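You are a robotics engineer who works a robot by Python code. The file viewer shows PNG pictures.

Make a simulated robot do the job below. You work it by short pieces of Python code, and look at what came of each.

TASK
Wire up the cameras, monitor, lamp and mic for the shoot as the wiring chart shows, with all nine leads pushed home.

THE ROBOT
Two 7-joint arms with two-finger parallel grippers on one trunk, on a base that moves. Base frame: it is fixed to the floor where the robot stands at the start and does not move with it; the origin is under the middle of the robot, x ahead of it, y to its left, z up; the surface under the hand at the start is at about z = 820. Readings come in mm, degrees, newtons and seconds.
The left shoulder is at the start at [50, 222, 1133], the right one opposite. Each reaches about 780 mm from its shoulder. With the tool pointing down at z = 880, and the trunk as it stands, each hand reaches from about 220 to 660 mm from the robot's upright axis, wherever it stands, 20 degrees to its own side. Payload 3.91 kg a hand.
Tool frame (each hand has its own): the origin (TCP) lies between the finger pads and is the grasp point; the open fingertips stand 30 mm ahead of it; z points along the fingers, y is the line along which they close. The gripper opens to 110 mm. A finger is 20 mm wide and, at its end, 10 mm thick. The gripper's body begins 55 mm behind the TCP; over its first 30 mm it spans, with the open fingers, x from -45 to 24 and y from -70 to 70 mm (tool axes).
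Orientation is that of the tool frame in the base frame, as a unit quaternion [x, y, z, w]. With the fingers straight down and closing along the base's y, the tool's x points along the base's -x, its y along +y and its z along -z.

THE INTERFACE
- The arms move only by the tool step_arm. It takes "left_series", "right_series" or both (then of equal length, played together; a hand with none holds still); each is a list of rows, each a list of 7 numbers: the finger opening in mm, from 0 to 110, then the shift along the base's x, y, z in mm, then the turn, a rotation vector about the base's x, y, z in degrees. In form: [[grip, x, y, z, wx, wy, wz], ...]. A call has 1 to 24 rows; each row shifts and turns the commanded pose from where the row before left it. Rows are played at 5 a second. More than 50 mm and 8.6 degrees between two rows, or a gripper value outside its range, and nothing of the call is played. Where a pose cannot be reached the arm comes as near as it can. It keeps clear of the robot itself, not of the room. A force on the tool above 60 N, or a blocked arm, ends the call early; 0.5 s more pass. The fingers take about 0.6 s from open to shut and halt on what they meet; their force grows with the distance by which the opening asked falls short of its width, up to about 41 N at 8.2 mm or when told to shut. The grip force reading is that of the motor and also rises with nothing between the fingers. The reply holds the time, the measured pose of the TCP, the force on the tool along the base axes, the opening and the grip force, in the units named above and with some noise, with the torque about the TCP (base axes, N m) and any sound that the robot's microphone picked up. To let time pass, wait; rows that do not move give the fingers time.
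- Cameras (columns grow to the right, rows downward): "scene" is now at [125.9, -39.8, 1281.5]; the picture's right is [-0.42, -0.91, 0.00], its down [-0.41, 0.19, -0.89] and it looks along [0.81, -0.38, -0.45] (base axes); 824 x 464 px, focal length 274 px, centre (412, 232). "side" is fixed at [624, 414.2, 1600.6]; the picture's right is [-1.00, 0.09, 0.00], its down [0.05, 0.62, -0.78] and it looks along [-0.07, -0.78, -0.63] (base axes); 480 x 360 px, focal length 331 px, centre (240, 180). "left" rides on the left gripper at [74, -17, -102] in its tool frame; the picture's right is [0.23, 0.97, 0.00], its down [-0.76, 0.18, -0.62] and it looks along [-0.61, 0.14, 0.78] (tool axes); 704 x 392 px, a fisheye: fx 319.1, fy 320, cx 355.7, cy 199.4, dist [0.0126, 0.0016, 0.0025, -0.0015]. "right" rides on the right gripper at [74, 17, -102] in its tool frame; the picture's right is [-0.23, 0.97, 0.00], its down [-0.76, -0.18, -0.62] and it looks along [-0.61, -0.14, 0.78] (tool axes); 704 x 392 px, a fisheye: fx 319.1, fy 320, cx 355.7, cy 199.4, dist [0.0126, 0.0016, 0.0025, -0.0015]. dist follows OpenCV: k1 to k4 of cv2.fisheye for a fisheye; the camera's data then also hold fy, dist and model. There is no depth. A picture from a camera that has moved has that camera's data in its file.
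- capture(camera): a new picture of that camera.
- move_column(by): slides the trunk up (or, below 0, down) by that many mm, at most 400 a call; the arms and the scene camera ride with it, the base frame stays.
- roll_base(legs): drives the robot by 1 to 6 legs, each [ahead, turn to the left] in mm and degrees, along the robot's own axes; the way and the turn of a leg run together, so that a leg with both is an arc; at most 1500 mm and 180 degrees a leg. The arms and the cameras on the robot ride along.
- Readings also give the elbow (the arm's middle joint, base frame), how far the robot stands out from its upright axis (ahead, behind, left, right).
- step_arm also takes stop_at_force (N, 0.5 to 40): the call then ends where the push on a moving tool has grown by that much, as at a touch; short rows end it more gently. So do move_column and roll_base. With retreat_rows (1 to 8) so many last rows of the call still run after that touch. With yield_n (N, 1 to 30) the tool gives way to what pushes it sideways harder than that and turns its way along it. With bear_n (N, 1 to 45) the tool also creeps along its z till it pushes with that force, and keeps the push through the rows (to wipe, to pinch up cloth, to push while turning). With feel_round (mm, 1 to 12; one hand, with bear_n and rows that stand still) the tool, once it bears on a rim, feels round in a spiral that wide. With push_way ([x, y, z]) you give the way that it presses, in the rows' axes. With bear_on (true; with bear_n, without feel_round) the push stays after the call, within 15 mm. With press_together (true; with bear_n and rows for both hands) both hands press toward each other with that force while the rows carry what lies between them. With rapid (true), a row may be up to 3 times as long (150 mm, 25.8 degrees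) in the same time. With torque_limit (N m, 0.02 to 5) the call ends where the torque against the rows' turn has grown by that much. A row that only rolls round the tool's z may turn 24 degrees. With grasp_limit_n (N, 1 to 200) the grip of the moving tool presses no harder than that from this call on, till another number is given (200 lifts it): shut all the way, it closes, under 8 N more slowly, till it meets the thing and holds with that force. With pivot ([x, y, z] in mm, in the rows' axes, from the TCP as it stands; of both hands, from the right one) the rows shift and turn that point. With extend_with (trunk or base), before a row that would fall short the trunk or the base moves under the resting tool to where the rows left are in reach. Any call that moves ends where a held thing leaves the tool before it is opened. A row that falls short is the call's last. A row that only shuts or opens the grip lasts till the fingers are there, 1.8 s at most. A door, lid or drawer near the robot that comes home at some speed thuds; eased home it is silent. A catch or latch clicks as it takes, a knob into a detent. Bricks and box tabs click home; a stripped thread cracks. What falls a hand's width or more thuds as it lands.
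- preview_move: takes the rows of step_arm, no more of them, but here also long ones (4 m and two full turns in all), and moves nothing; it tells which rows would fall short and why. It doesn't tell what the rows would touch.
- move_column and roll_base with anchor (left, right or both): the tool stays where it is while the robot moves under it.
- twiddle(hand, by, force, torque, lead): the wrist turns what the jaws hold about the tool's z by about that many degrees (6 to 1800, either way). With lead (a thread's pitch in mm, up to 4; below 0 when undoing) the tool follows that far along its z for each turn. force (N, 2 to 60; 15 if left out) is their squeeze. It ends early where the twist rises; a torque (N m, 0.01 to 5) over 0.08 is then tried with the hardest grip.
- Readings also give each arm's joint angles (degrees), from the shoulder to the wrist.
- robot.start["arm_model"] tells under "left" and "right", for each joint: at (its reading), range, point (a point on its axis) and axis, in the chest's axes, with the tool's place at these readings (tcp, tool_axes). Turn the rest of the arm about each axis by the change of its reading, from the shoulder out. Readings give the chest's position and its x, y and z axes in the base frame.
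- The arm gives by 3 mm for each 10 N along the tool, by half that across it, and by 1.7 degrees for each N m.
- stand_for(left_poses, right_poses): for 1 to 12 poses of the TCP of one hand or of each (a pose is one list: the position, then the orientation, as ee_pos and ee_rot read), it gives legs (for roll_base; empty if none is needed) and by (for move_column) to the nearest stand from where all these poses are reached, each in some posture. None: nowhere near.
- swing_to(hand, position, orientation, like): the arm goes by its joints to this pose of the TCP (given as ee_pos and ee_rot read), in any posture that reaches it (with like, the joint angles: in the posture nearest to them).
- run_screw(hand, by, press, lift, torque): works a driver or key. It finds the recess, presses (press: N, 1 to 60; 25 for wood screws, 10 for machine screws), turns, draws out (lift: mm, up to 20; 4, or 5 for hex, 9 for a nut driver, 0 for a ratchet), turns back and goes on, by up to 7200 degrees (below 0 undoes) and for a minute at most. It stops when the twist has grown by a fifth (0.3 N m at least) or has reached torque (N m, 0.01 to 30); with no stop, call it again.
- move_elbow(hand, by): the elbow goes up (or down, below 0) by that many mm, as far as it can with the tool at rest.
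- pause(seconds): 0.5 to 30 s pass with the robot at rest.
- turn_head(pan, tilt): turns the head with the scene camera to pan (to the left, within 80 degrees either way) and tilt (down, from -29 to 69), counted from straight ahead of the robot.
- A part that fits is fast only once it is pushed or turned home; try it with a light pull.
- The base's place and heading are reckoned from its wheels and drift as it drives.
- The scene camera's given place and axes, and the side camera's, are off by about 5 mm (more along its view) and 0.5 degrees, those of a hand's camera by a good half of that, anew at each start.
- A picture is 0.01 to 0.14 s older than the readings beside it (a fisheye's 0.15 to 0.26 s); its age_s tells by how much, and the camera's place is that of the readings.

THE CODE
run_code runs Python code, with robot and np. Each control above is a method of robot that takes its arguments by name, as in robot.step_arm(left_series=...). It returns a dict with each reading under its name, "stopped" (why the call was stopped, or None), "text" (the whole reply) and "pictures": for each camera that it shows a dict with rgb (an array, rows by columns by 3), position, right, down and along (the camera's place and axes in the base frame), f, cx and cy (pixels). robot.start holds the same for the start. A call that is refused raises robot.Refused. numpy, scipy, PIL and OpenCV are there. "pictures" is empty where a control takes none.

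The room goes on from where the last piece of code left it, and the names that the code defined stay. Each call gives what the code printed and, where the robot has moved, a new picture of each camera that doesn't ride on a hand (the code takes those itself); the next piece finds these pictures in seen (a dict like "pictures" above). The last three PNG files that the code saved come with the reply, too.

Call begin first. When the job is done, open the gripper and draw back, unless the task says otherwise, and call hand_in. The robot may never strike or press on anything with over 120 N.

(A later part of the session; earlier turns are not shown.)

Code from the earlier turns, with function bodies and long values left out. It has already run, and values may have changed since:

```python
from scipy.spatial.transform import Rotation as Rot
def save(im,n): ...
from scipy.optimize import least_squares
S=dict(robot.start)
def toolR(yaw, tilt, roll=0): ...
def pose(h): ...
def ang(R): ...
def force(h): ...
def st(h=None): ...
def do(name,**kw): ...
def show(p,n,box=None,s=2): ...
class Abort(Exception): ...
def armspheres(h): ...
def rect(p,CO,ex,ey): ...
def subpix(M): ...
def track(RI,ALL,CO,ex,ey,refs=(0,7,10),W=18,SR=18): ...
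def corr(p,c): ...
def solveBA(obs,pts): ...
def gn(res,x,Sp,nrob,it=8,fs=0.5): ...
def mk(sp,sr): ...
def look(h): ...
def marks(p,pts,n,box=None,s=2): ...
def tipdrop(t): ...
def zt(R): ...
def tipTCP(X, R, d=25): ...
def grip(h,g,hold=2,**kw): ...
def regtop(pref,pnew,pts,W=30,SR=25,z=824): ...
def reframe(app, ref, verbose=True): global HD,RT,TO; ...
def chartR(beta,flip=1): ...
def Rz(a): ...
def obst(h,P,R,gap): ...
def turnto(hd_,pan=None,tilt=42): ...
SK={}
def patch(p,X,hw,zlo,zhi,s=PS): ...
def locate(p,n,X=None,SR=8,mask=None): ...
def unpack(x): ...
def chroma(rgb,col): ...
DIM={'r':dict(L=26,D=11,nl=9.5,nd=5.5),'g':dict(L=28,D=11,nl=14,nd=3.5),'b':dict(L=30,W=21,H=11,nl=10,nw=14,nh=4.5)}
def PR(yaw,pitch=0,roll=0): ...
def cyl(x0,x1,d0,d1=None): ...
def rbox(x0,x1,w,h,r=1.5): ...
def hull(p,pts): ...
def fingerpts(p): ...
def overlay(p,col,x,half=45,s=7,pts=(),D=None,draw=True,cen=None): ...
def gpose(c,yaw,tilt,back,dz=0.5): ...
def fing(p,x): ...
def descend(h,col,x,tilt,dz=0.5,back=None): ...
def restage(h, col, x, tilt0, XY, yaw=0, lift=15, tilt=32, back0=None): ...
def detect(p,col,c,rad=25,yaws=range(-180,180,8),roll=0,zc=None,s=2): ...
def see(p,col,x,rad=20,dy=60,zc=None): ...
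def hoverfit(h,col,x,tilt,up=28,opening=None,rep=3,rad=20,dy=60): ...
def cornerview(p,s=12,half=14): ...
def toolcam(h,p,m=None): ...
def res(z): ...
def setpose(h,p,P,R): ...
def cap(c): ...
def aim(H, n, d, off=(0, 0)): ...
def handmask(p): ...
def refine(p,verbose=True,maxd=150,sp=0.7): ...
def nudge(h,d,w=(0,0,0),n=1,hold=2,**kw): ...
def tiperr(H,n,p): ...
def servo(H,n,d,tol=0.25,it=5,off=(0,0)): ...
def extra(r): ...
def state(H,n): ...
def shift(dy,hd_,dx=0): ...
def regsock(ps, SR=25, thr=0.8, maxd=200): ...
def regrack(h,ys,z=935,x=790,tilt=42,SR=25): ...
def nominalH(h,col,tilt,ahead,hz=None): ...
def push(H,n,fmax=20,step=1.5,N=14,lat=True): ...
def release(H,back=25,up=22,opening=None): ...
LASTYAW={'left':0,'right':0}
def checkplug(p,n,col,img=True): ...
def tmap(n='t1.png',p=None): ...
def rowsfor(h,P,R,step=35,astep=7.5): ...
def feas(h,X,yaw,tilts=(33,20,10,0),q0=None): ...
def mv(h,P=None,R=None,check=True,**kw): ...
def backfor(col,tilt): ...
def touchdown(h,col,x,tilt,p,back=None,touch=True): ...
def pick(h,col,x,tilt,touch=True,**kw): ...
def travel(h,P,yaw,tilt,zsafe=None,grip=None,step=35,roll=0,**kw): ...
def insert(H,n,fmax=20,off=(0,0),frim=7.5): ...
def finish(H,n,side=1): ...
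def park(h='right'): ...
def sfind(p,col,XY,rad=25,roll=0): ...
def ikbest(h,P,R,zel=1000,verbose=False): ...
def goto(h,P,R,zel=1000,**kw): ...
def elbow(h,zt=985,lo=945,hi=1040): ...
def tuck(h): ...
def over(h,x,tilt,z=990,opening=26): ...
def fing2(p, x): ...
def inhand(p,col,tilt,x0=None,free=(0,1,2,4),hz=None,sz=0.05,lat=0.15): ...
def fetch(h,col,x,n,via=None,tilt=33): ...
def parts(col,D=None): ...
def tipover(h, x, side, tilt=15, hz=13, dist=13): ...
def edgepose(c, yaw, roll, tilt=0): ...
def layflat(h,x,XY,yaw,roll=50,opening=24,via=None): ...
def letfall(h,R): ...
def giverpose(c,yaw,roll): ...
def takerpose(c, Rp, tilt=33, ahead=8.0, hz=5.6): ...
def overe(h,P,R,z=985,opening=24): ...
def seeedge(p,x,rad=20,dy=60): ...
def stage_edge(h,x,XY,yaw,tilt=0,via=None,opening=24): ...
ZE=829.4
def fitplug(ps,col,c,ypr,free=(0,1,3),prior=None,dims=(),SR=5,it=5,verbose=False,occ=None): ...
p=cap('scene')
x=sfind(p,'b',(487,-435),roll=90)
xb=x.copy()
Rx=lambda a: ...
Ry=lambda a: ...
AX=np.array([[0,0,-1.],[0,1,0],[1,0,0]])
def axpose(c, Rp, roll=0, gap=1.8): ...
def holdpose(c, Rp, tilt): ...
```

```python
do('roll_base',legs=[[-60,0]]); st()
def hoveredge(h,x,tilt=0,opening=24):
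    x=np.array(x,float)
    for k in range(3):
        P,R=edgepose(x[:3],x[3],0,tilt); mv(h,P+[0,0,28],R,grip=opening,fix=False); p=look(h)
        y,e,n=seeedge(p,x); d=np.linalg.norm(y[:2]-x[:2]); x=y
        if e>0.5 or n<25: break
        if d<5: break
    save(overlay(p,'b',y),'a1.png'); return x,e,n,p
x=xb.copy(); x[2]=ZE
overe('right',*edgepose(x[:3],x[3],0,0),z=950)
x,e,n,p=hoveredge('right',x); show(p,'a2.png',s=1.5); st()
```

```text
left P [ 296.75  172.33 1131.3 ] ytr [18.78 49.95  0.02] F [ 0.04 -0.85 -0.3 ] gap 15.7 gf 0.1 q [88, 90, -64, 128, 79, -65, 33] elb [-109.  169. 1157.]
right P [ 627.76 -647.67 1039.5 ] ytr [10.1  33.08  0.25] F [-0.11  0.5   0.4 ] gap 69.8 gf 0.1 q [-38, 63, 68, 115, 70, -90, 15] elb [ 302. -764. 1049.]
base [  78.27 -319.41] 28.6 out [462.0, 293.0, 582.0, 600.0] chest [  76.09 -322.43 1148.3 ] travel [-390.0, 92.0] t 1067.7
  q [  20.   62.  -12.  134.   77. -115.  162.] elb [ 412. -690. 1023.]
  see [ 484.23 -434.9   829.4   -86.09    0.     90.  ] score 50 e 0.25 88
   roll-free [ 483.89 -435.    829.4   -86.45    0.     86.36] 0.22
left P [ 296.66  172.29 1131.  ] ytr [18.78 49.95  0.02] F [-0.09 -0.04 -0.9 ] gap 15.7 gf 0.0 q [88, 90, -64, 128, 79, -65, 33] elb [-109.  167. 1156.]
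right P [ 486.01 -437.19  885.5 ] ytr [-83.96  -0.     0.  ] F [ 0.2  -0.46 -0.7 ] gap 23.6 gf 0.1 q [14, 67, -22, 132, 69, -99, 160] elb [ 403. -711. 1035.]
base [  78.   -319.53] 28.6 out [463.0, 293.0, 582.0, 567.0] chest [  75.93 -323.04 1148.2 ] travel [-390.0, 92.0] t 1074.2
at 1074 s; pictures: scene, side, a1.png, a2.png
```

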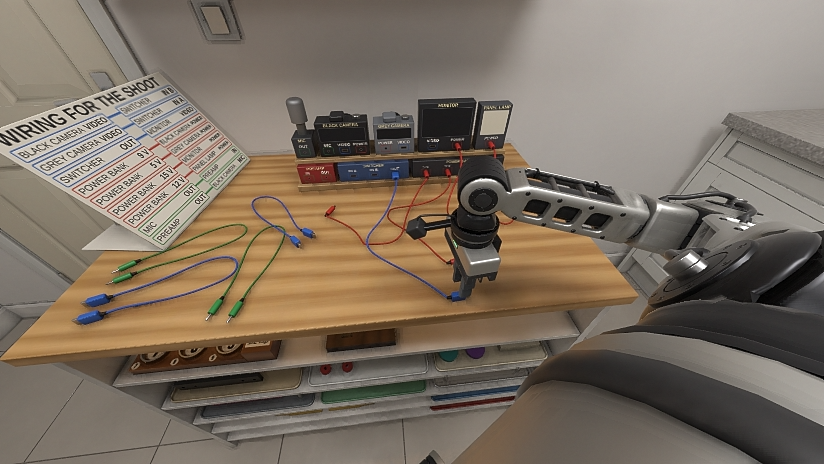

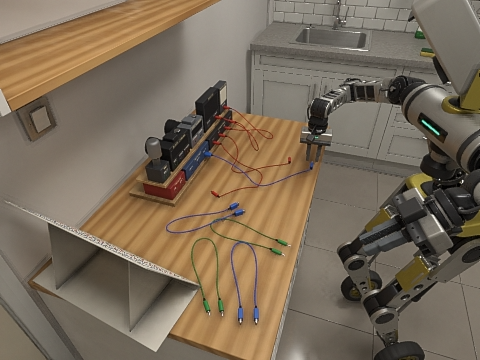

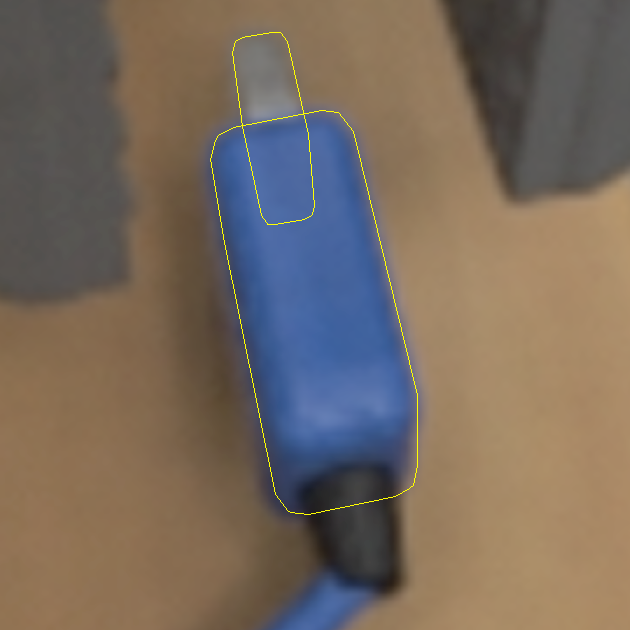

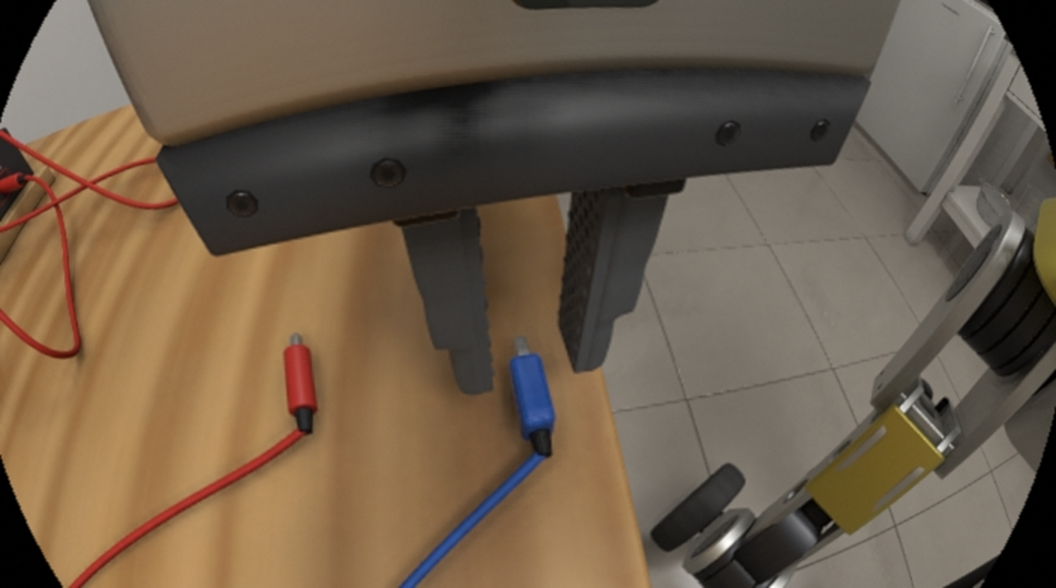

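```python
def pickedge(h,x,p):
    P,R=holdpose(x[:3],Rz(x[3]),0); P=P-(p['P']-p['Prep'])*[1,1,0]
    mv(h,P+[0,0,14],R,fix=False,step=10); mv(h,P,R,step=5,hold=2,fix=False)
    grip(h,13,hold=0); grip(h,0); print('  gap',S[h+'_finger_gap'],'F',force(h))
    if abs(S[h+'_finger_gap']-10.4)>1.3: raise Abort('odd gap')
    nudge(h,[0,0,45],n=5,hold=1)
pickedge('right',x,p); LASTYAW['right']=-86
travel('right',[540,-340,945],-10,0,step=20)
do('roll_base',legs=[[60,0]]); st()
CM=np.array([560,-200,930.]); RPM=Rz(95)@Ry(-25)
P,R=holdpose(CM,RPM,0); travel('right',P,95,25,step=20); st()
pr=look('right'); show(pr,'a2.png',s=1.5)
```

```text
gap 10.8 F [ 0.35 -0.06 -0.2 ]
left P [ 348.94  203.03 1129.8 ] ytr [18.57 49.99  0.12] F [ 0.03 -0.32  0.3 ] gap 15.7 gf 0.0 q [88, 89, -64, 128, 80, -66, 33] elb [ -60.  194. 1155.]
right P [ 592.8  -310.98  944.7 ] ytr [-9.8   0.01  0.36] F [-0.1  -0.26  0.2 ] gap 10.6 gf 41.2 q [48, 47, -40, 115, 70, -115, 90] elb [ 528. -568. 1018.]
base [ 127.88 -294.3 ] 28.7 out [463.0, 293.0, 582.0, 505.0] chest [ 128.49 -293.7  1148.  ] travel [-389.0, 93.0] t 1085.0
left P [ 348.98  202.94 1130.  ] ytr [18.57 49.99  0.12] F [-0.02  0.54 -0.2 ] gap 15.7 gf 0.0 q [88, 89, -64, 128, 80, -66, 33] elb [ -55.  197. 1152.]
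right P [ 560.24 -211.52  952.2 ] ytr [95.24 24.92 -0.23] F [-0.64 -0.28 -0.5 ] gap 10.5 gf 40.5 q [49, 44, -44, 118, 73, -90, -8] elb [ 530. -555. 1011.]
base [ 128.15 -294.18] 28.7 out [469.0, 293.0, 582.0, 492.0] chest [ 129.82 -294.   1146.9 ] travel [-389.0, 93.0] t 1090.2
at 1091 s; pictures: scene, side, a2.png
```

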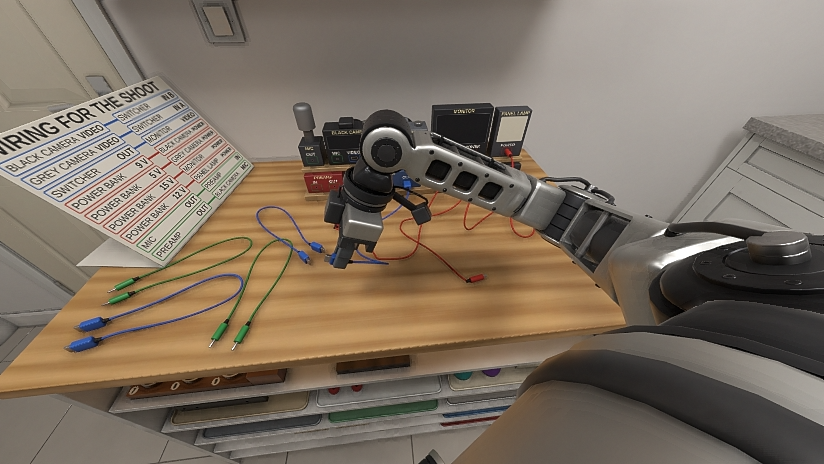

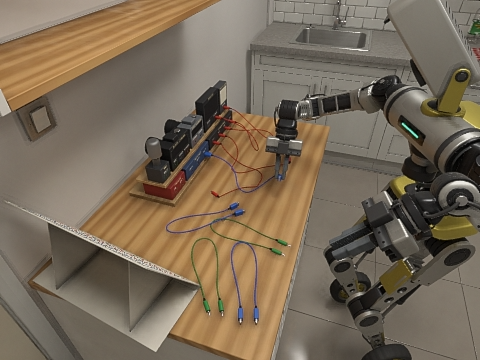

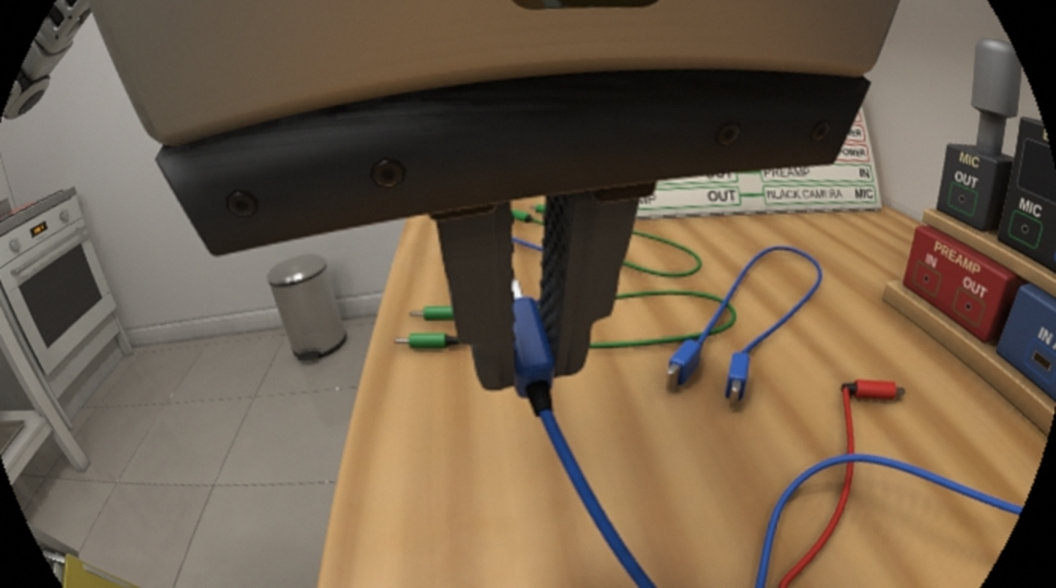

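```python
def heldedge(h):
    P,R=pose(h); Rp=R@toolR(0,0).T; return P+26*R[:,2]+1.0*Rp[:,0],Rp
def ypr(Rp):
    best=None
    f=lambda a:Rot.from_matrix(PR(*a).T@Rp).as_rotvec()
    e=Rot.from_matrix(Rp).as_euler('ZYX',degrees=True)
    for a0 in ([e[0],e[1],e[2]],[e[0],-e[1],e[2]]):
        s=least_squares(f,a0)
        if best is None or s.cost<best.cost-1e-12: best=s
    return best.x
c,Rp=heldedge('right'); print(c,ypr(Rp))
P,R=axpose(c,Rp,0); goto('left',P-130*R[:,2],R); grip('left',22,hold=0); elbow('left'); st()
mv('left',P-30*R[:,2],R,step=20,fix=False,minc=5); st()
pl=look('left'); pr=cap('right'); show(pl,'a1.png',s=1.5); show(pr,'a2.png',s=1.5)
```

```text
[ 559.22 -199.76  928.83] [95.19 24.85 -0.31]
left P [ 544.17  -40.27 1002.1 ] ytr [ 95.08 -65.    -0.23] F [-0.35  0.06 -0.5 ] gap 21.7 gf 0.1 q [61, 20, -48, 67, 116, -90, 106] elb [ 247.  128. 1021.]
right P [ 560.15 -211.56  952.  ] ytr [95.06 24.85 -0.28] F [-0.16  0.37  0.  ] gap 10.5 gf 40.9 q [49, 44, -44, 118, 74, -90, -8] elb [ 531. -553. 1010.]
base [ 128.15 -294.18] 28.7 out [610.0, 293.0, 387.0, 493.0] chest [ 129.73 -294.04 1146.9 ] travel [-389.0, 93.0] t 1094.2
left P [ 553.8  -133.33  960.7 ] ytr [ 94.95 -64.98  -0.2 ] F [ 0.41  0.07 -0.7 ] gap 21.7 gf 0.1 q [56, 13, -52, 72, 109, -79, 110] elb [262.  94. 991.]
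right P [ 560.15 -211.56  952.1 ] ytr [95.06 24.85 -0.28] F [0.18 0.08 0.8 ] gap 10.5 gf 41.2 q [49, 44, -44, 118, 74, -90, -8] elb [ 531. -553. 1010.]
base [ 128.15 -294.18] 28.7 out [575.0, 293.0, 349.0, 493.0] chest [ 129.73 -294.04 1146.9 ] travel [-389.0, 93.0] t 1095.8
at 1096 s; pictures: scene, side, a1.png, a2.png
```

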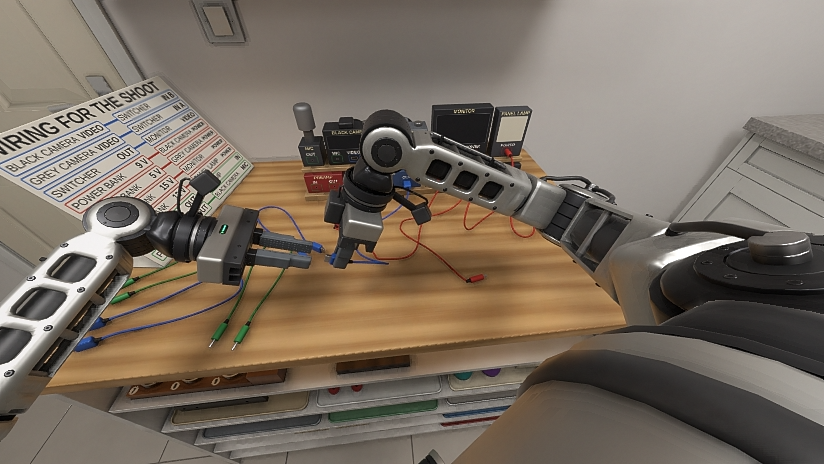

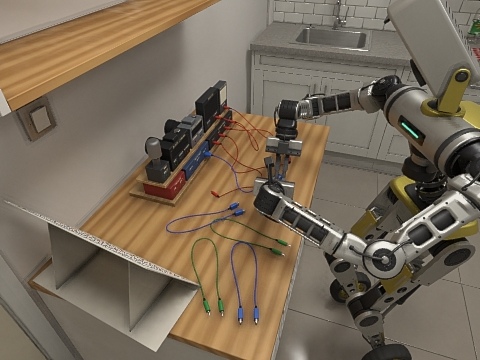

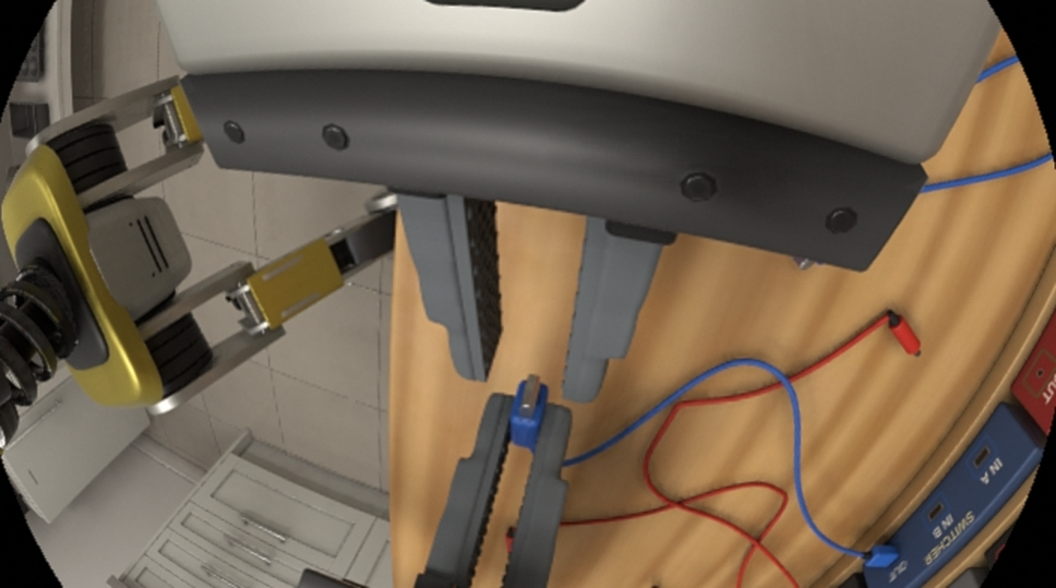

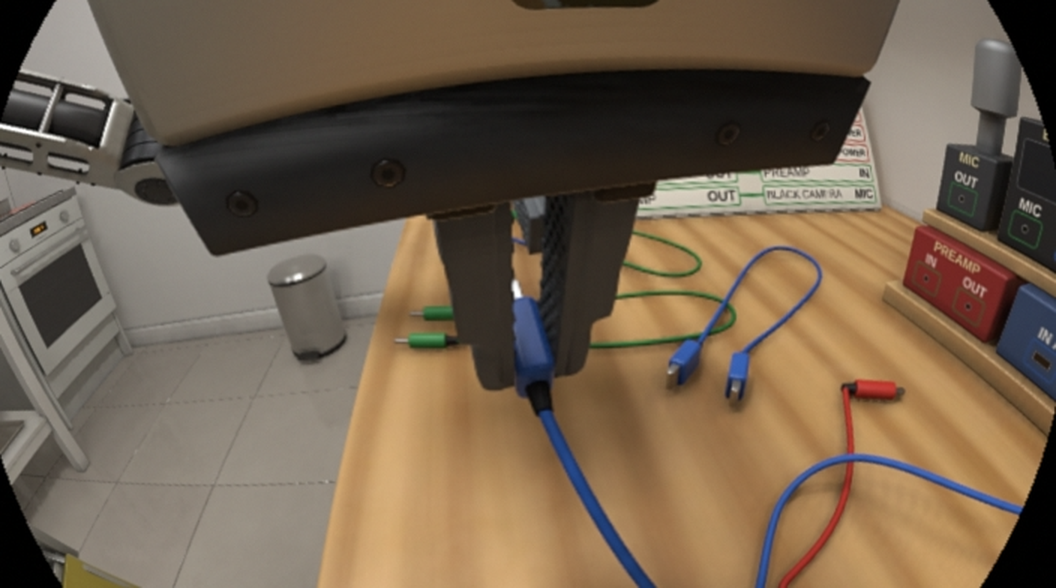

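```python
def stereo(pl,pr,c,Rp,roll=0,free=(0,1,2,3,4),sa=3):
    a=ypr(Rp@Rx(roll)); both=lambda p,x:fingerpts(p)
    x,e,n,_=fitplug([pl,pr],'b',c,a,free=free,prior=lambda y:list((y[3:]-a)/sa*.15),occ=both,SR=4)
    print('  stereo d(plug axes)',Rp.T@(x[:3]-c),'dang',x[3:]-a,'e',round(e,2),n)
    save(np.hstack([overlay(pl,'b',x,s=7,half=36),overlay(pr,'b',x,s=7,half=36)]),'a1.png'); return x
c,Rp=heldedge('right'); x=stereo(pl,pr,c,Rp,90)
```

```text
stereo d(plug axes) [ 1.71  0.47 -1.04] dang [-3.61  3.26  0.  ] e 0.33 93
at 1096 s; pictures: a1.png
```

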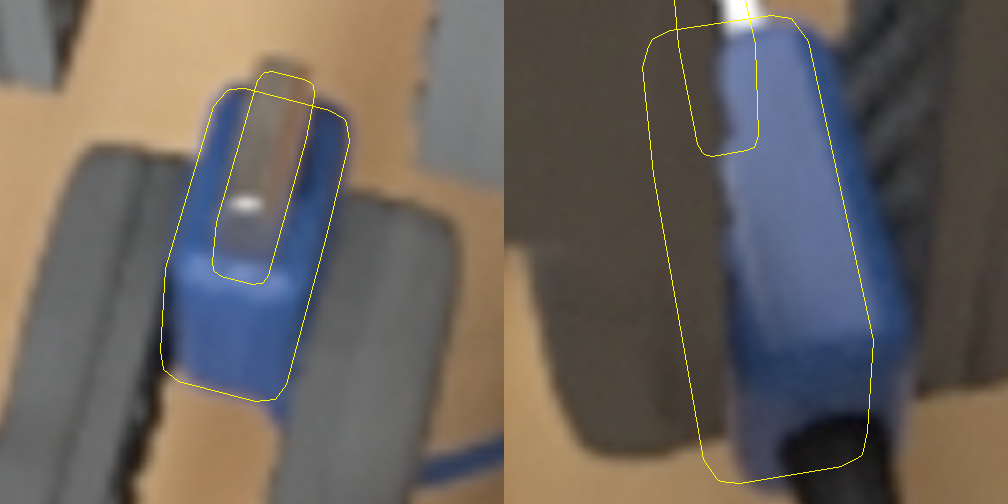

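```python
x0=np.r_[c,ypr(Rp@Rx(90))]
def ov2(pl,pr,x,n='a1.png'):
    ims=[]
    for p in (pl,pr):
        pts=np.vstack([f for f in fingerpts(pr)]) if False else ()
        ims.append(overlay(p,'b',x,s=6,half=42))
    save(np.hstack(ims),n)
ov2(pl,pr,x0,'a2.png')
print(pr['P']-pr['Prep'],pl['P']-pl['Prep'], np.degrees(Rot.from_matrix(pr['R']@pr['Rrep'].T).as_rotvec()))
def stereo(pl,pr,c,Rp,roll=0,lat=True,sa=3,ps=None):
    a=ypr(Rp@Rx(roll)); both=lambda p,x:fingerpts(p)
    pri=lambda y:list((y[3:]-a)/np.array([.3,sa,.3])*.15)+[(Rp[:,1]@(y[:3]-c))/(0.1 if lat else 3)*.15]
    x,e,n,_=fitplug(ps or [pl,pr],'b',c,a,free=(0,1,2,3,4),prior=pri,occ=both,SR=4)
    print('  stereo d(plug axes)',Rp.T@(x[:3]-c),'dang',x[3:]-a,'e',round(e,2),n)
    ov2(pl,pr,x); return x
x=stereo(pl,pr,c,Rp,90)
```

```text
[1.17 0.13 0.22] [ 0.12  1.03 -1.02] [-0.02  0.02  0.01]
  stereo d(plug axes) [ 1.71  0.45 -1.03] dang [-3.54  3.25  0.  ] e 0.34 93
at 1096 s; pictures: a2.png, a1.png
```

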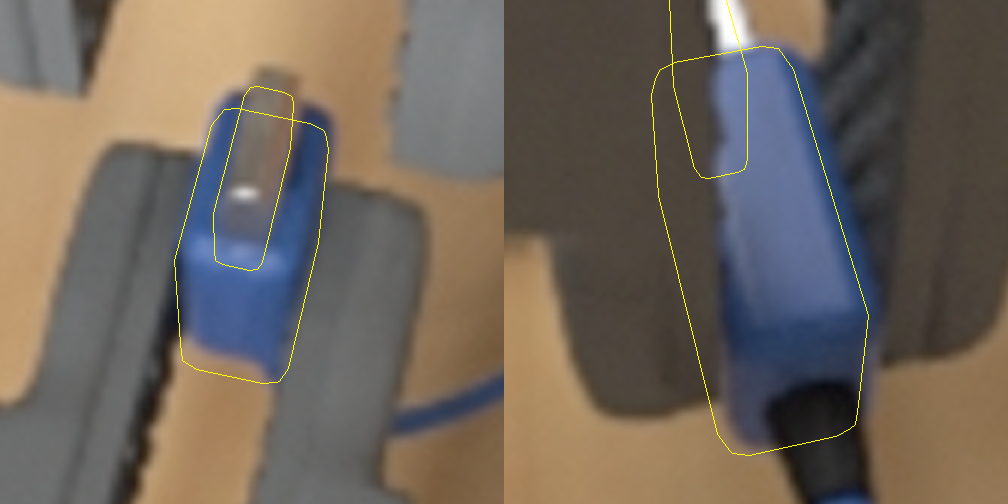

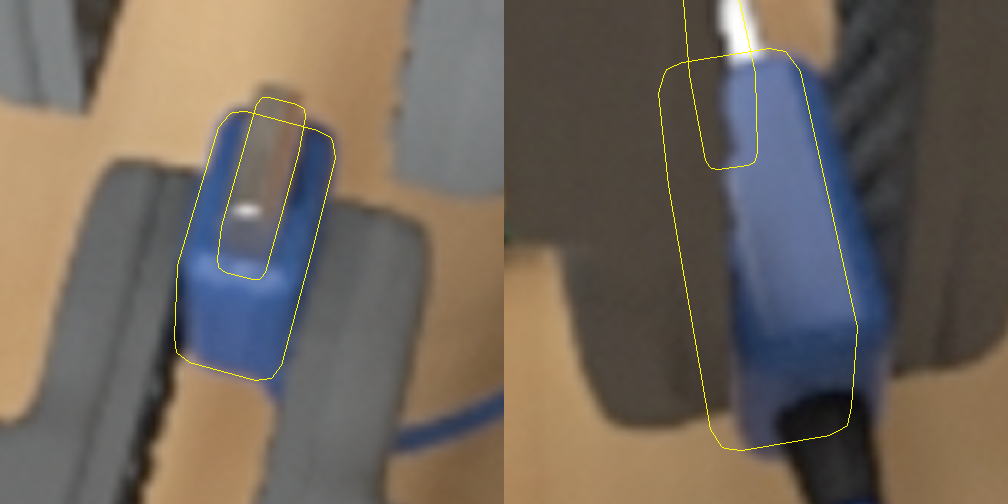

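```python
def avgpose(h,n=4):
    Ps=[];Rs=[]
    for k in range(n):
        p=cap(h); Ps.append(p['P']); Rs.append(p['R'])
    return np.mean(Ps,0),Rot.from_matrix(Rs).mean().as_matrix()
c1=c+Rp@[1.0,0,-0.7]
P,R=axpose(c1,Rp,0,gap=1.6); grip('left',16,hold=0)
mv('left',P-10*R[:,2],R,step=10,fix=False,minc=-30); r=mv('left',P,R,step=3,hold=3,fix=False,minc=-30,stop_at_force=4); print(r['stopped'],force('left'),force('right'))
pl=look('left'); save(overlay(pl,'b',x0,s=6,half=42,draw=False),'a1.png')
grip('left',7,hold=1); grip('left',0,hold=3); st()
pl=look('left'); save(overlay(pl,'b',x0,s=6,half=42,draw=False),'a2.png')
```

```text
None [-0.08  0.18 -0.2 ] [-1.15 -0.61  0.  ]
left P [ 556.41 -157.7   947.7 ] ytr [ 95.45 -64.8   -0.34] F [-2.02  0.65  0.3 ] gap 3.3 gf 41.1 q [54, 11, -53, 72, 107, -76, 110] elb [261.  80. 983.]
right P [ 560.6  -211.59  952.  ] ytr [94.97 24.87 -0.26] F [ 2.58  1.34 -0.9 ] gap 10.5 gf 41.8 q [49, 44, -44, 118, 74, -90, -8] elb [ 531. -553. 1010.]
base [ 128.15 -294.18] 28.7 out [563.0, 293.0, 337.0, 493.0] chest [ 129.73 -294.04 1146.9 ] travel [-389.0, 93.0] t 1101.7
at 1102 s; pictures: scene, side, a1.png, a2.png
```

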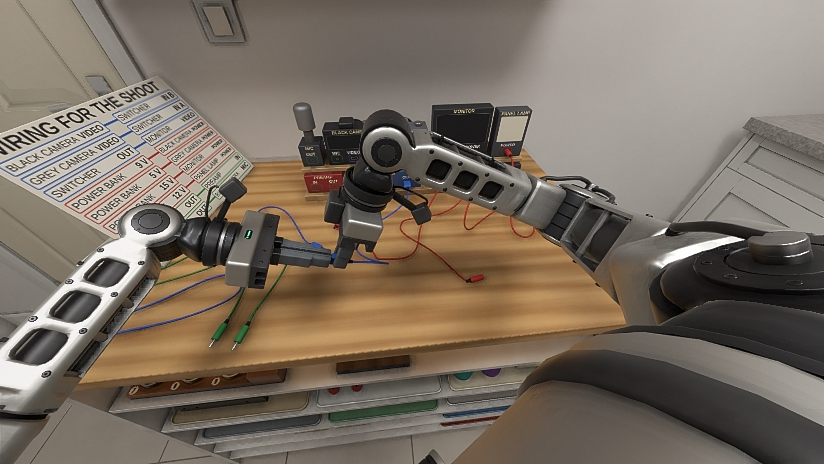

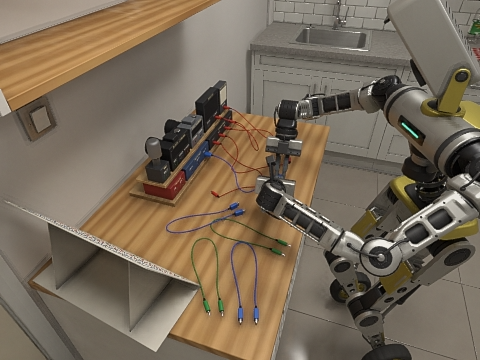

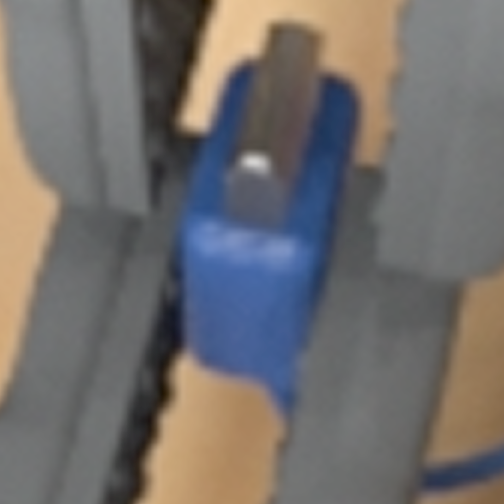

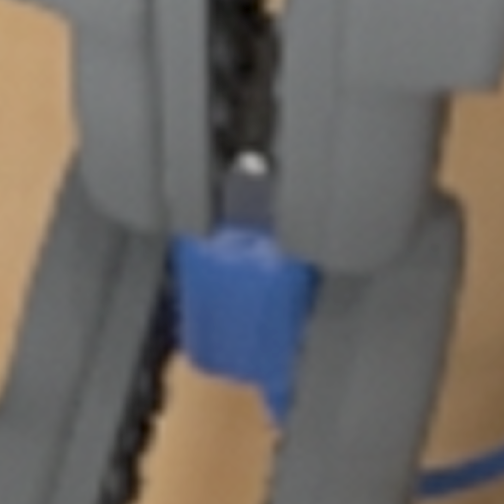

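```python
grip('right',14,hold=0); grip('right',36,hold=1)
P,R=pose('left'); R2=Rot.from_rotvec(np.radians(-90)*Rp[:,0]).as_matrix()@R
mv('left',P,R2,fix=False,minc=-40,hold=1)
Pl,Rl=avgpose('left'); c2=Pl+Rl[:,2]*(13.5+1.6+30); Rp2=Rl@(Rx(-90)@AX).T; print(c2-c1, ypr(Rp2))
P,R=takerpose(c2,Rp2); mv('right',P,R,fix=False,minc=-40,step=10,hold=2); st()
pl=look('left'); pr=cap('right'); x0=np.r_[c2,ypr(Rp2)]; ov2(pl,pr,x0,'a2.png')
x,e,n,_=fitplug([pl,pr],'b',c2,x0[3:],free=(0,1,2,3,4),occ=fing,SR=4); print(Rp2.T@(x[:3]-c2),x[3:]-x0[3:],e,n); ov2(pl,pr,x)
```

```text
[ 1.92 -0.54  0.41] [95.37 24.55 -0.6 ]
left P [ 556.57 -157.31  947.9 ] ytr [  4.44   0.86 -65.39] F [ 0.03 -0.32 -0.5 ] gap 3.3 gf 40.8 q [51, 8, -47, 72, 102, -80, 20] elb [261.  66. 971.]
right P [ 563.84 -222.82  944.2 ] ytr [95.39 57.72 -0.74] F [-0.22 -0.75  0.4 ] gap 35.8 gf 0.0 q [20, 57, -27, 121, 89, -51, -33] elb [ 462. -643.  995.]
base [ 128.24 -294.14] 28.7 out [564.0, 293.0, 324.0, 541.0] chest [ 130.03 -294.24 1149.1 ] travel [-389.0, 93.0] t 1108.0
[ 1.45  0.88 -1.55] [-3.49 -2.09  0.  ] 0.2620930915003413 102
at 1109 s; pictures: scene, side, a2.png, a1.png
```

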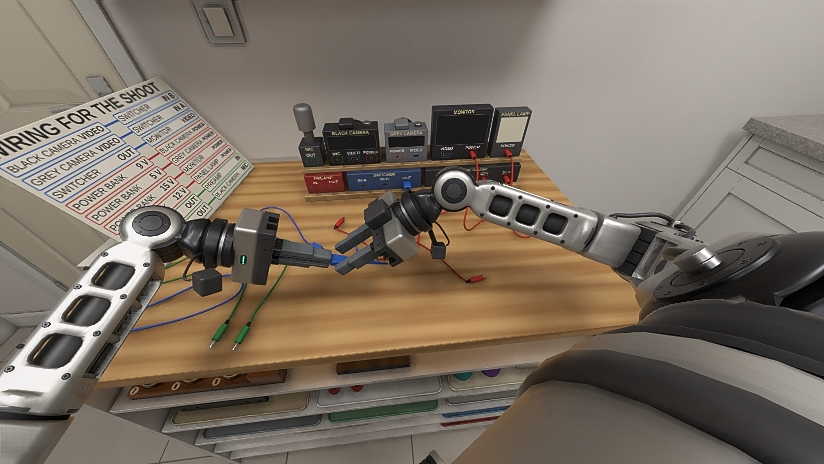

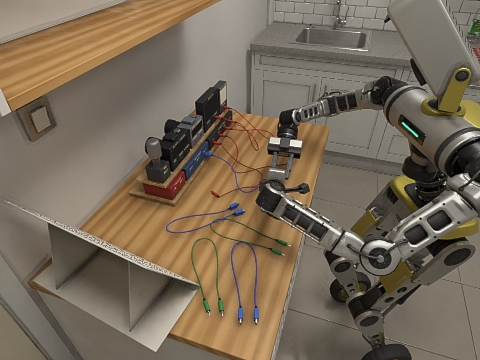

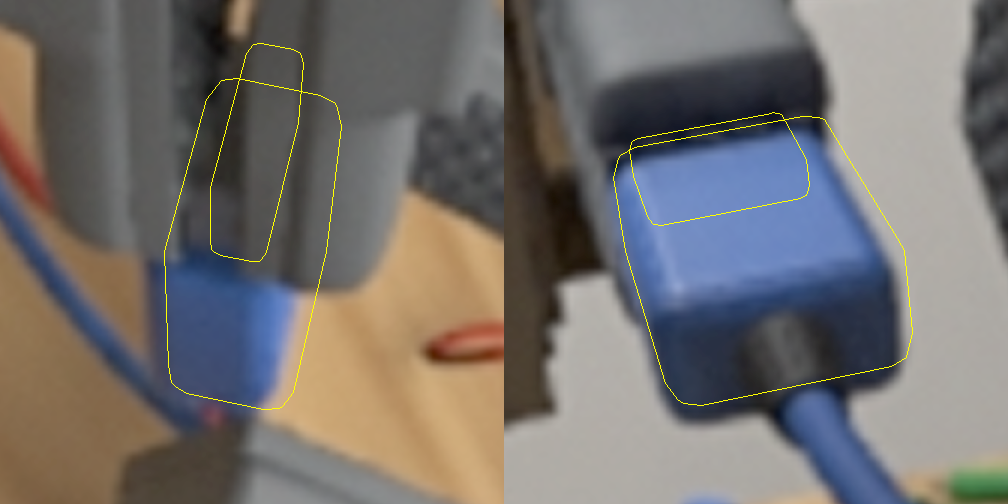

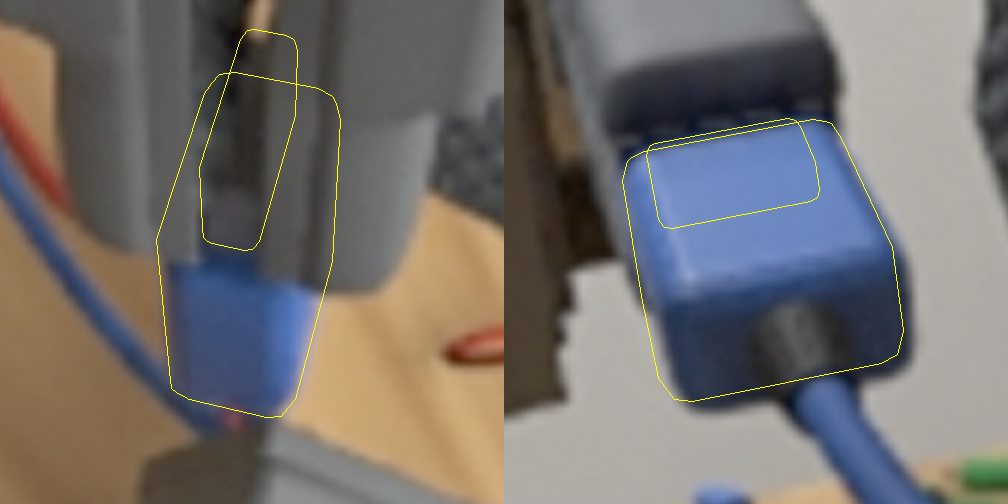

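```python
nudge('right',Rp2@[0,0.5,-1.0],hold=2)
grip('right',21,hold=0); grip('right',0,hold=2); print(S['right_finger_gap'],force('right'),force('left'))
assert abs(S['right_finger_gap']-17.7)<1
grip('left',7,hold=1); grip('left',18,hold=1)
P,R=pose('left'); mv('left',P-40*R[:,2],R,fix=False,minc=-40,step=10,hold=1)
pl=look('left'); pr=cap('right'); st()
Pr,Rr=avgpose('right'); Rp3=Rr@toolR(0,33).T; c3=Pr-Rp3@(gpose([0,0],0,33,0,0)[0]-[8,0,825.6]); x0=np.r_[c3,ypr(Rp3)]
ov2(pl,pr,x0,'a2.png')
Hm=inhand(pr,'b',33); save(Hm['img'],'a1.png')
Hm2=inhand(pr,'b',33,sz=5)
```

```text
18.0 [-2.06 -0.02  0.5 ] [1.27 0.33 0.3 ]
left P [ 553.55 -122.21  965.3 ] ytr [  4.3    1.09 -65.37] F [-0.05 -0.13  0.2 ] gap 18.5 gf 0.1 q [52, 12, -45, 72, 104, -84, 20] elb [257.  82. 981.]
right P [ 562.53 -224.59  943.8 ] ytr [95.47 57.7  -0.6 ] F [ 0.83 -0.4   0.  ] gap 18.0 gf 40.8 q [20, 57, -27, 121, 89, -51, -33] elb [ 462. -644.  992.]
base [ 128.15 -294.18] 28.7 out [578.0, 293.0, 341.0, 540.0] chest [ 130.02 -294.46 1149.1 ] travel [-389.0, 93.0] t 1114.0
  inhand [15.4  -0.1   4.69  0.   -4.27  0.  ] e 0.25 20
  inhand [ 21.32  -0.1    4.62   0.   -17.22   0.  ] e 0.19 34
at 1114 s; pictures: scene, side, a2.png, a1.png
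```

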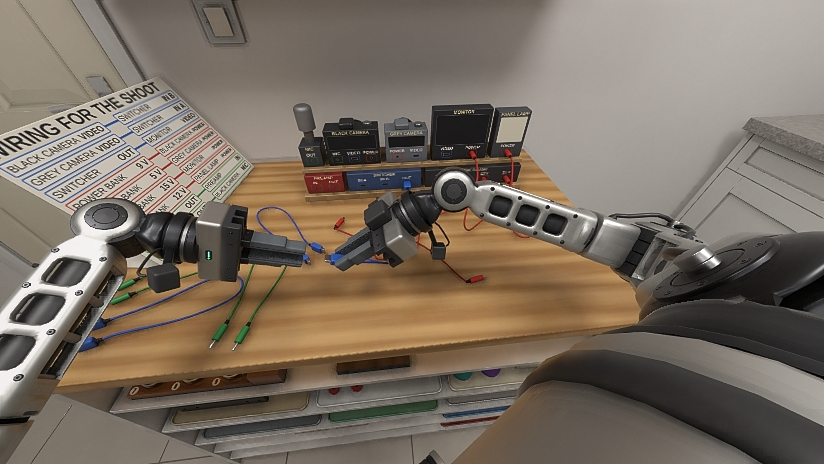

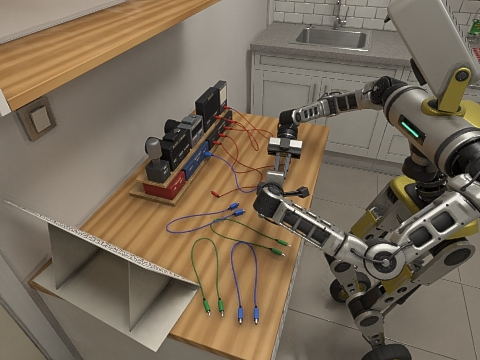

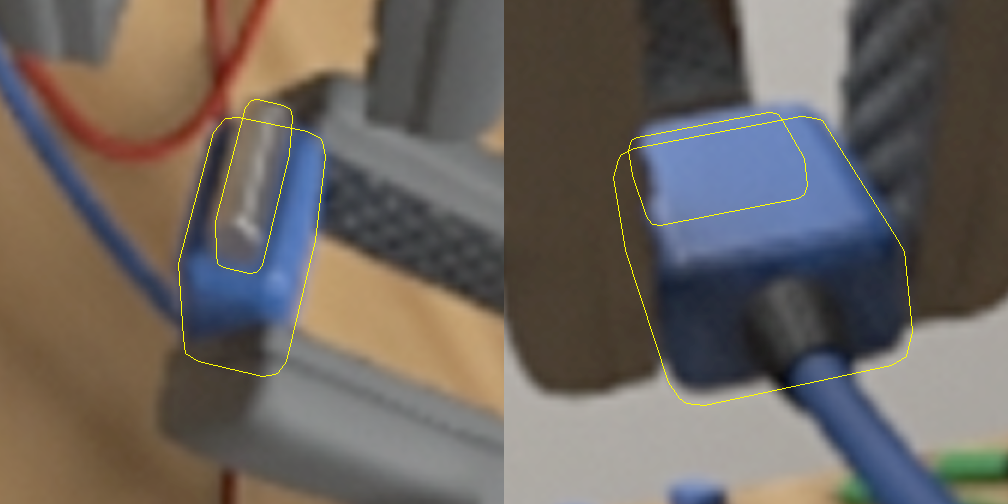

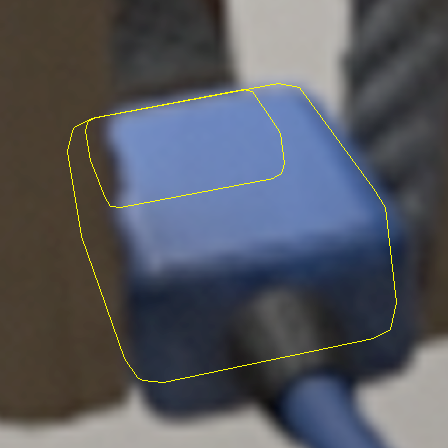

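```python
P,R=pose('left'); mv('left',P-110*R[:,2]+[0,0,40],R,fix=False,minc=0); tuck('left')
def settle(h,XY,yaw,col='b',tilt=33):
    P,R=gpose(XY,yaw,tilt,8,0.8); travel(h,P+[0,0,25],yaw,tilt,step=20)
    p=look(h); Ha=inhand(p,col,tilt)
    mv(h,P+[0,0,5],R,step=8,fix=False,hold=1); mv(h,P,R,step=2.5,hold=3,fix=False); F=force(h)
    for k in range(6):
        if F[2]>1.4: break
        nudge(h,[0,0,-0.6],hold=4); F=force(h)
    print('  down z',pose(h)[0][2]-P[2]+0.8,'F',F)
    w=DIM[col].get('D') or DIM[col]['W']
    grip(h,w+1.0,hold=3); print('  loose',S[h+'_finger_gap'],force(h)); t=ang(pose(h)[1])[1]
    grip(h,0,hold=2); print('  gap',S[h+'_finger_gap'],'F',force(h))
    nudge(h,[0,0,25],n=4,hold=2); p=look(h); Hb=inhand(p,col,t); save(np.hstack([Ha['img'],Hb['img']]),'a2.png'); return Hb,t
LASTYAW['right']=95
H,t=settle('right',(600,-200),30); st()
```

```text
posture differs [ 23.  55.  13. 131.  62. -95.  20.] [-10.4, 85.3, 29.5, 130.8, 73.5, -64.2, 32.8]
  inhand [9.74 0.46 5.83 0.   1.49 0.  ] e 0.07 36
  down z 0.19349261148686314 F [0.08 0.58 1.6 ]
  loose 20.0 [-0.12  0.28  0.1 ]
  gap 17.9 F [0.01 0.22 0.2 ]
  inhand [12.03  0.19  5.8   0.    0.98  0.  ] e 0.22 34
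left P [ 345.9   202.26 1099.7 ] ytr [18.94 49.96 -0.18] F [ 0.77  0.23 -0.9 ] gap 18.5 gf 0.0 q [-10, 86, 30, 130, 74, -64, 33] elb [ -63.  192. 1132.]
right P [ 585.91 -208.89  874.1 ] ytr [30.08 32.82  0.2 ] F [-0.25 -0.43 -0.6 ] gap 17.9 gf 41.5 q [43, 41, -60, 122, 28, -89, 64] elb [ 515. -542.  978.]
base [ 128.15 -294.18] 28.7 out [466.0, 293.0, 584.0, 473.0] chest [ 129.53 -293.58 1145.8 ] travel [-389.0, 93.0] t 1129.1
at 1129 s; pictures: scene, side, a2.png
```

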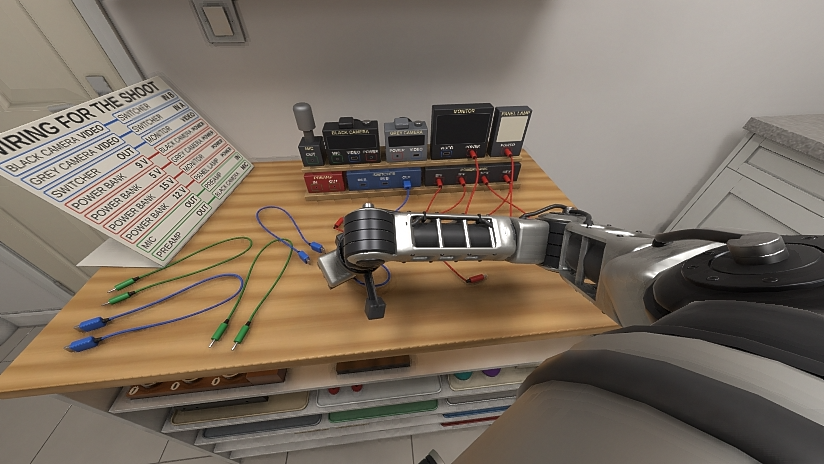

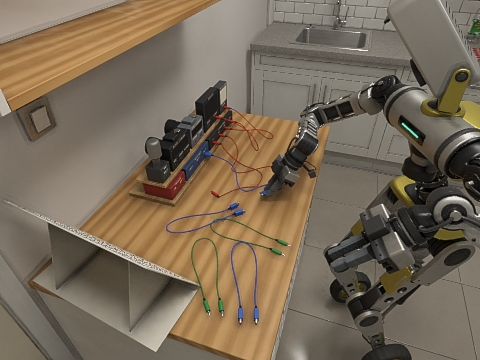

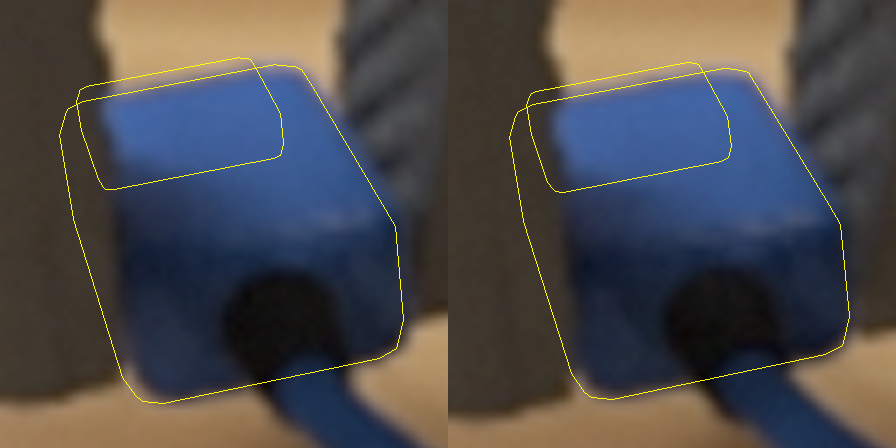

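```python
def settle(h,XY,yaw,col='b',tilt=33,fwd=0):
    P,R=gpose(XY,yaw,tilt,8,0.8); travel(h,P+[0,0,25],yaw,tilt,step=20)
    p=look(h); Ha=inhand(p,col,tilt)
    mv(h,P+[0,0,5],R,step=8,fix=False,hold=1); mv(h,P+[0,0,0.8],R,step=2.5,hold=3,fix=False); print('  F',force(h))
    w=DIM[col].get('D') or DIM[col]['W']
    grip(h,w+0.7,hold=3); F=force(h); print('  loose',S[h+'_finger_gap'],F)
    if fwd: nudge(h,Rz(yaw)@[fwd,0,0],n=2,hold=1)
    for k in range(8):
        nudge(h,[0,0,-0.6],hold=4); F=force(h)
        if F[2]>1.4: break
    print('  down z',pose(h)[0][2]-P[2]+0.8,'F',F); t=ang(pose(h)[1])[1]
    grip(h,0,hold=2); print('  gap',S[h+'_finger_gap'],'F',force(h))
    nudge(h,[0,0,25],n=4,hold=2); p=look(h); Hb=inhand(p,col,t); save(np.hstack([Ha['img'],Hb['img']]),'a2.png'); return Hb,t
H,t=settle('right',(600,-200),30,fwd=3)
```

```text
inhand [12.24  0.2   5.79  0.    0.87  0.  ] e 0.14 35
  F [-0.28  1.4   0.5 ]
  loose 19.8 [0.31 0.79 0.2 ]
  down z -0.6065073885130914 F [1.14 0.39 1.7 ]
  gap 17.9 F [0.39 1.37 0.7 ]
  inhand [15.41  0.51  5.91  0.    1.18  0.  ] e 0.16 35
at 1140 s; pictures: scene, side, a2.png
```

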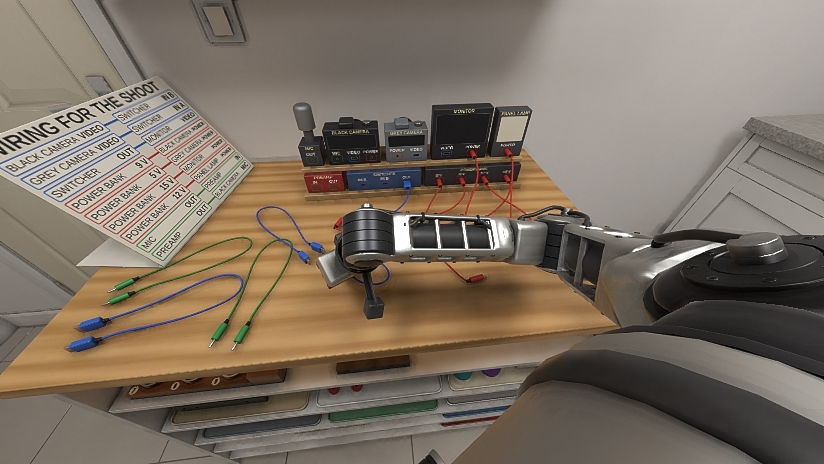

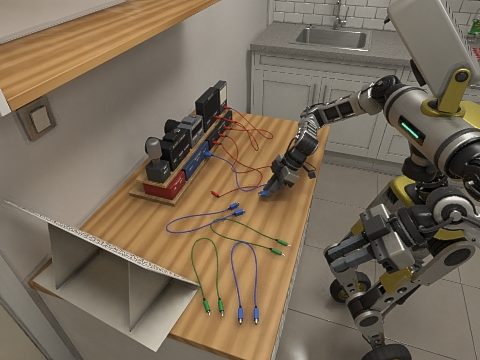

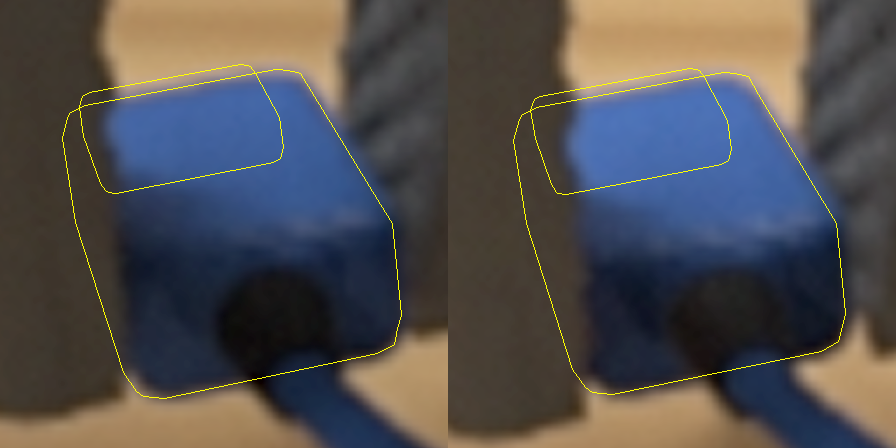

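```python
h='right'; n='mVID'; z=SK[n][2]+28
travel(h,[690,-380,z],10,33,step=20); travel(h,[SK[n][0]-95,SK[n][1],z],0,33,step=20); st()
p=look(h); H0=H; H=inhand(p,'b',t); save(H['img'],'a2.png'); q,m=refine(p); show(p,'a1.png',s=1.5)
```

```text
left P [ 345.75  202.09 1099.7 ] ytr [18.84 49.85 -0.13] F [-0.69 -0.41 -0.5 ] gap 18.5 gf 0.1 q [-18, 86, 37, 131, 74, -63, 33] elb [ -63.  194. 1137.]
right P [ 825.66 -449.78  952.8 ] ytr [ 0.01 33.32  0.15] F [1.46 0.41 0.5 ] gap 17.9 gf 41.3 q [36, 51, -15, 90, 36, -87, 35] elb [ 506. -605. 1004.]
base [ 128.15 -294.18] 28.7 out [567.0, 293.0, 584.0, 518.0] chest [ 129.4  -293.53 1146.5 ] travel [-389.0, 93.0] t 1147.1
  inhand [14.57  0.63  6.15  0.    2.4   0.  ] e 0.09 25
  refine [('INB', 0.96, [1.4, -0.6]), ('OUT', 0.96, [1.2, -0.5]), ('p5', 0.98, [0.9, -0.3]), ('p9', 0.98, [0.7, -0.2]), ('gPOW', 0.98, [1.3, -0.3]), ('gVID', 0.98, [1.2, -0.3])] dP [ 0.44 -0.9   0.06]
at 1148 s; pictures: scene, side, a2.png, a1.png
```

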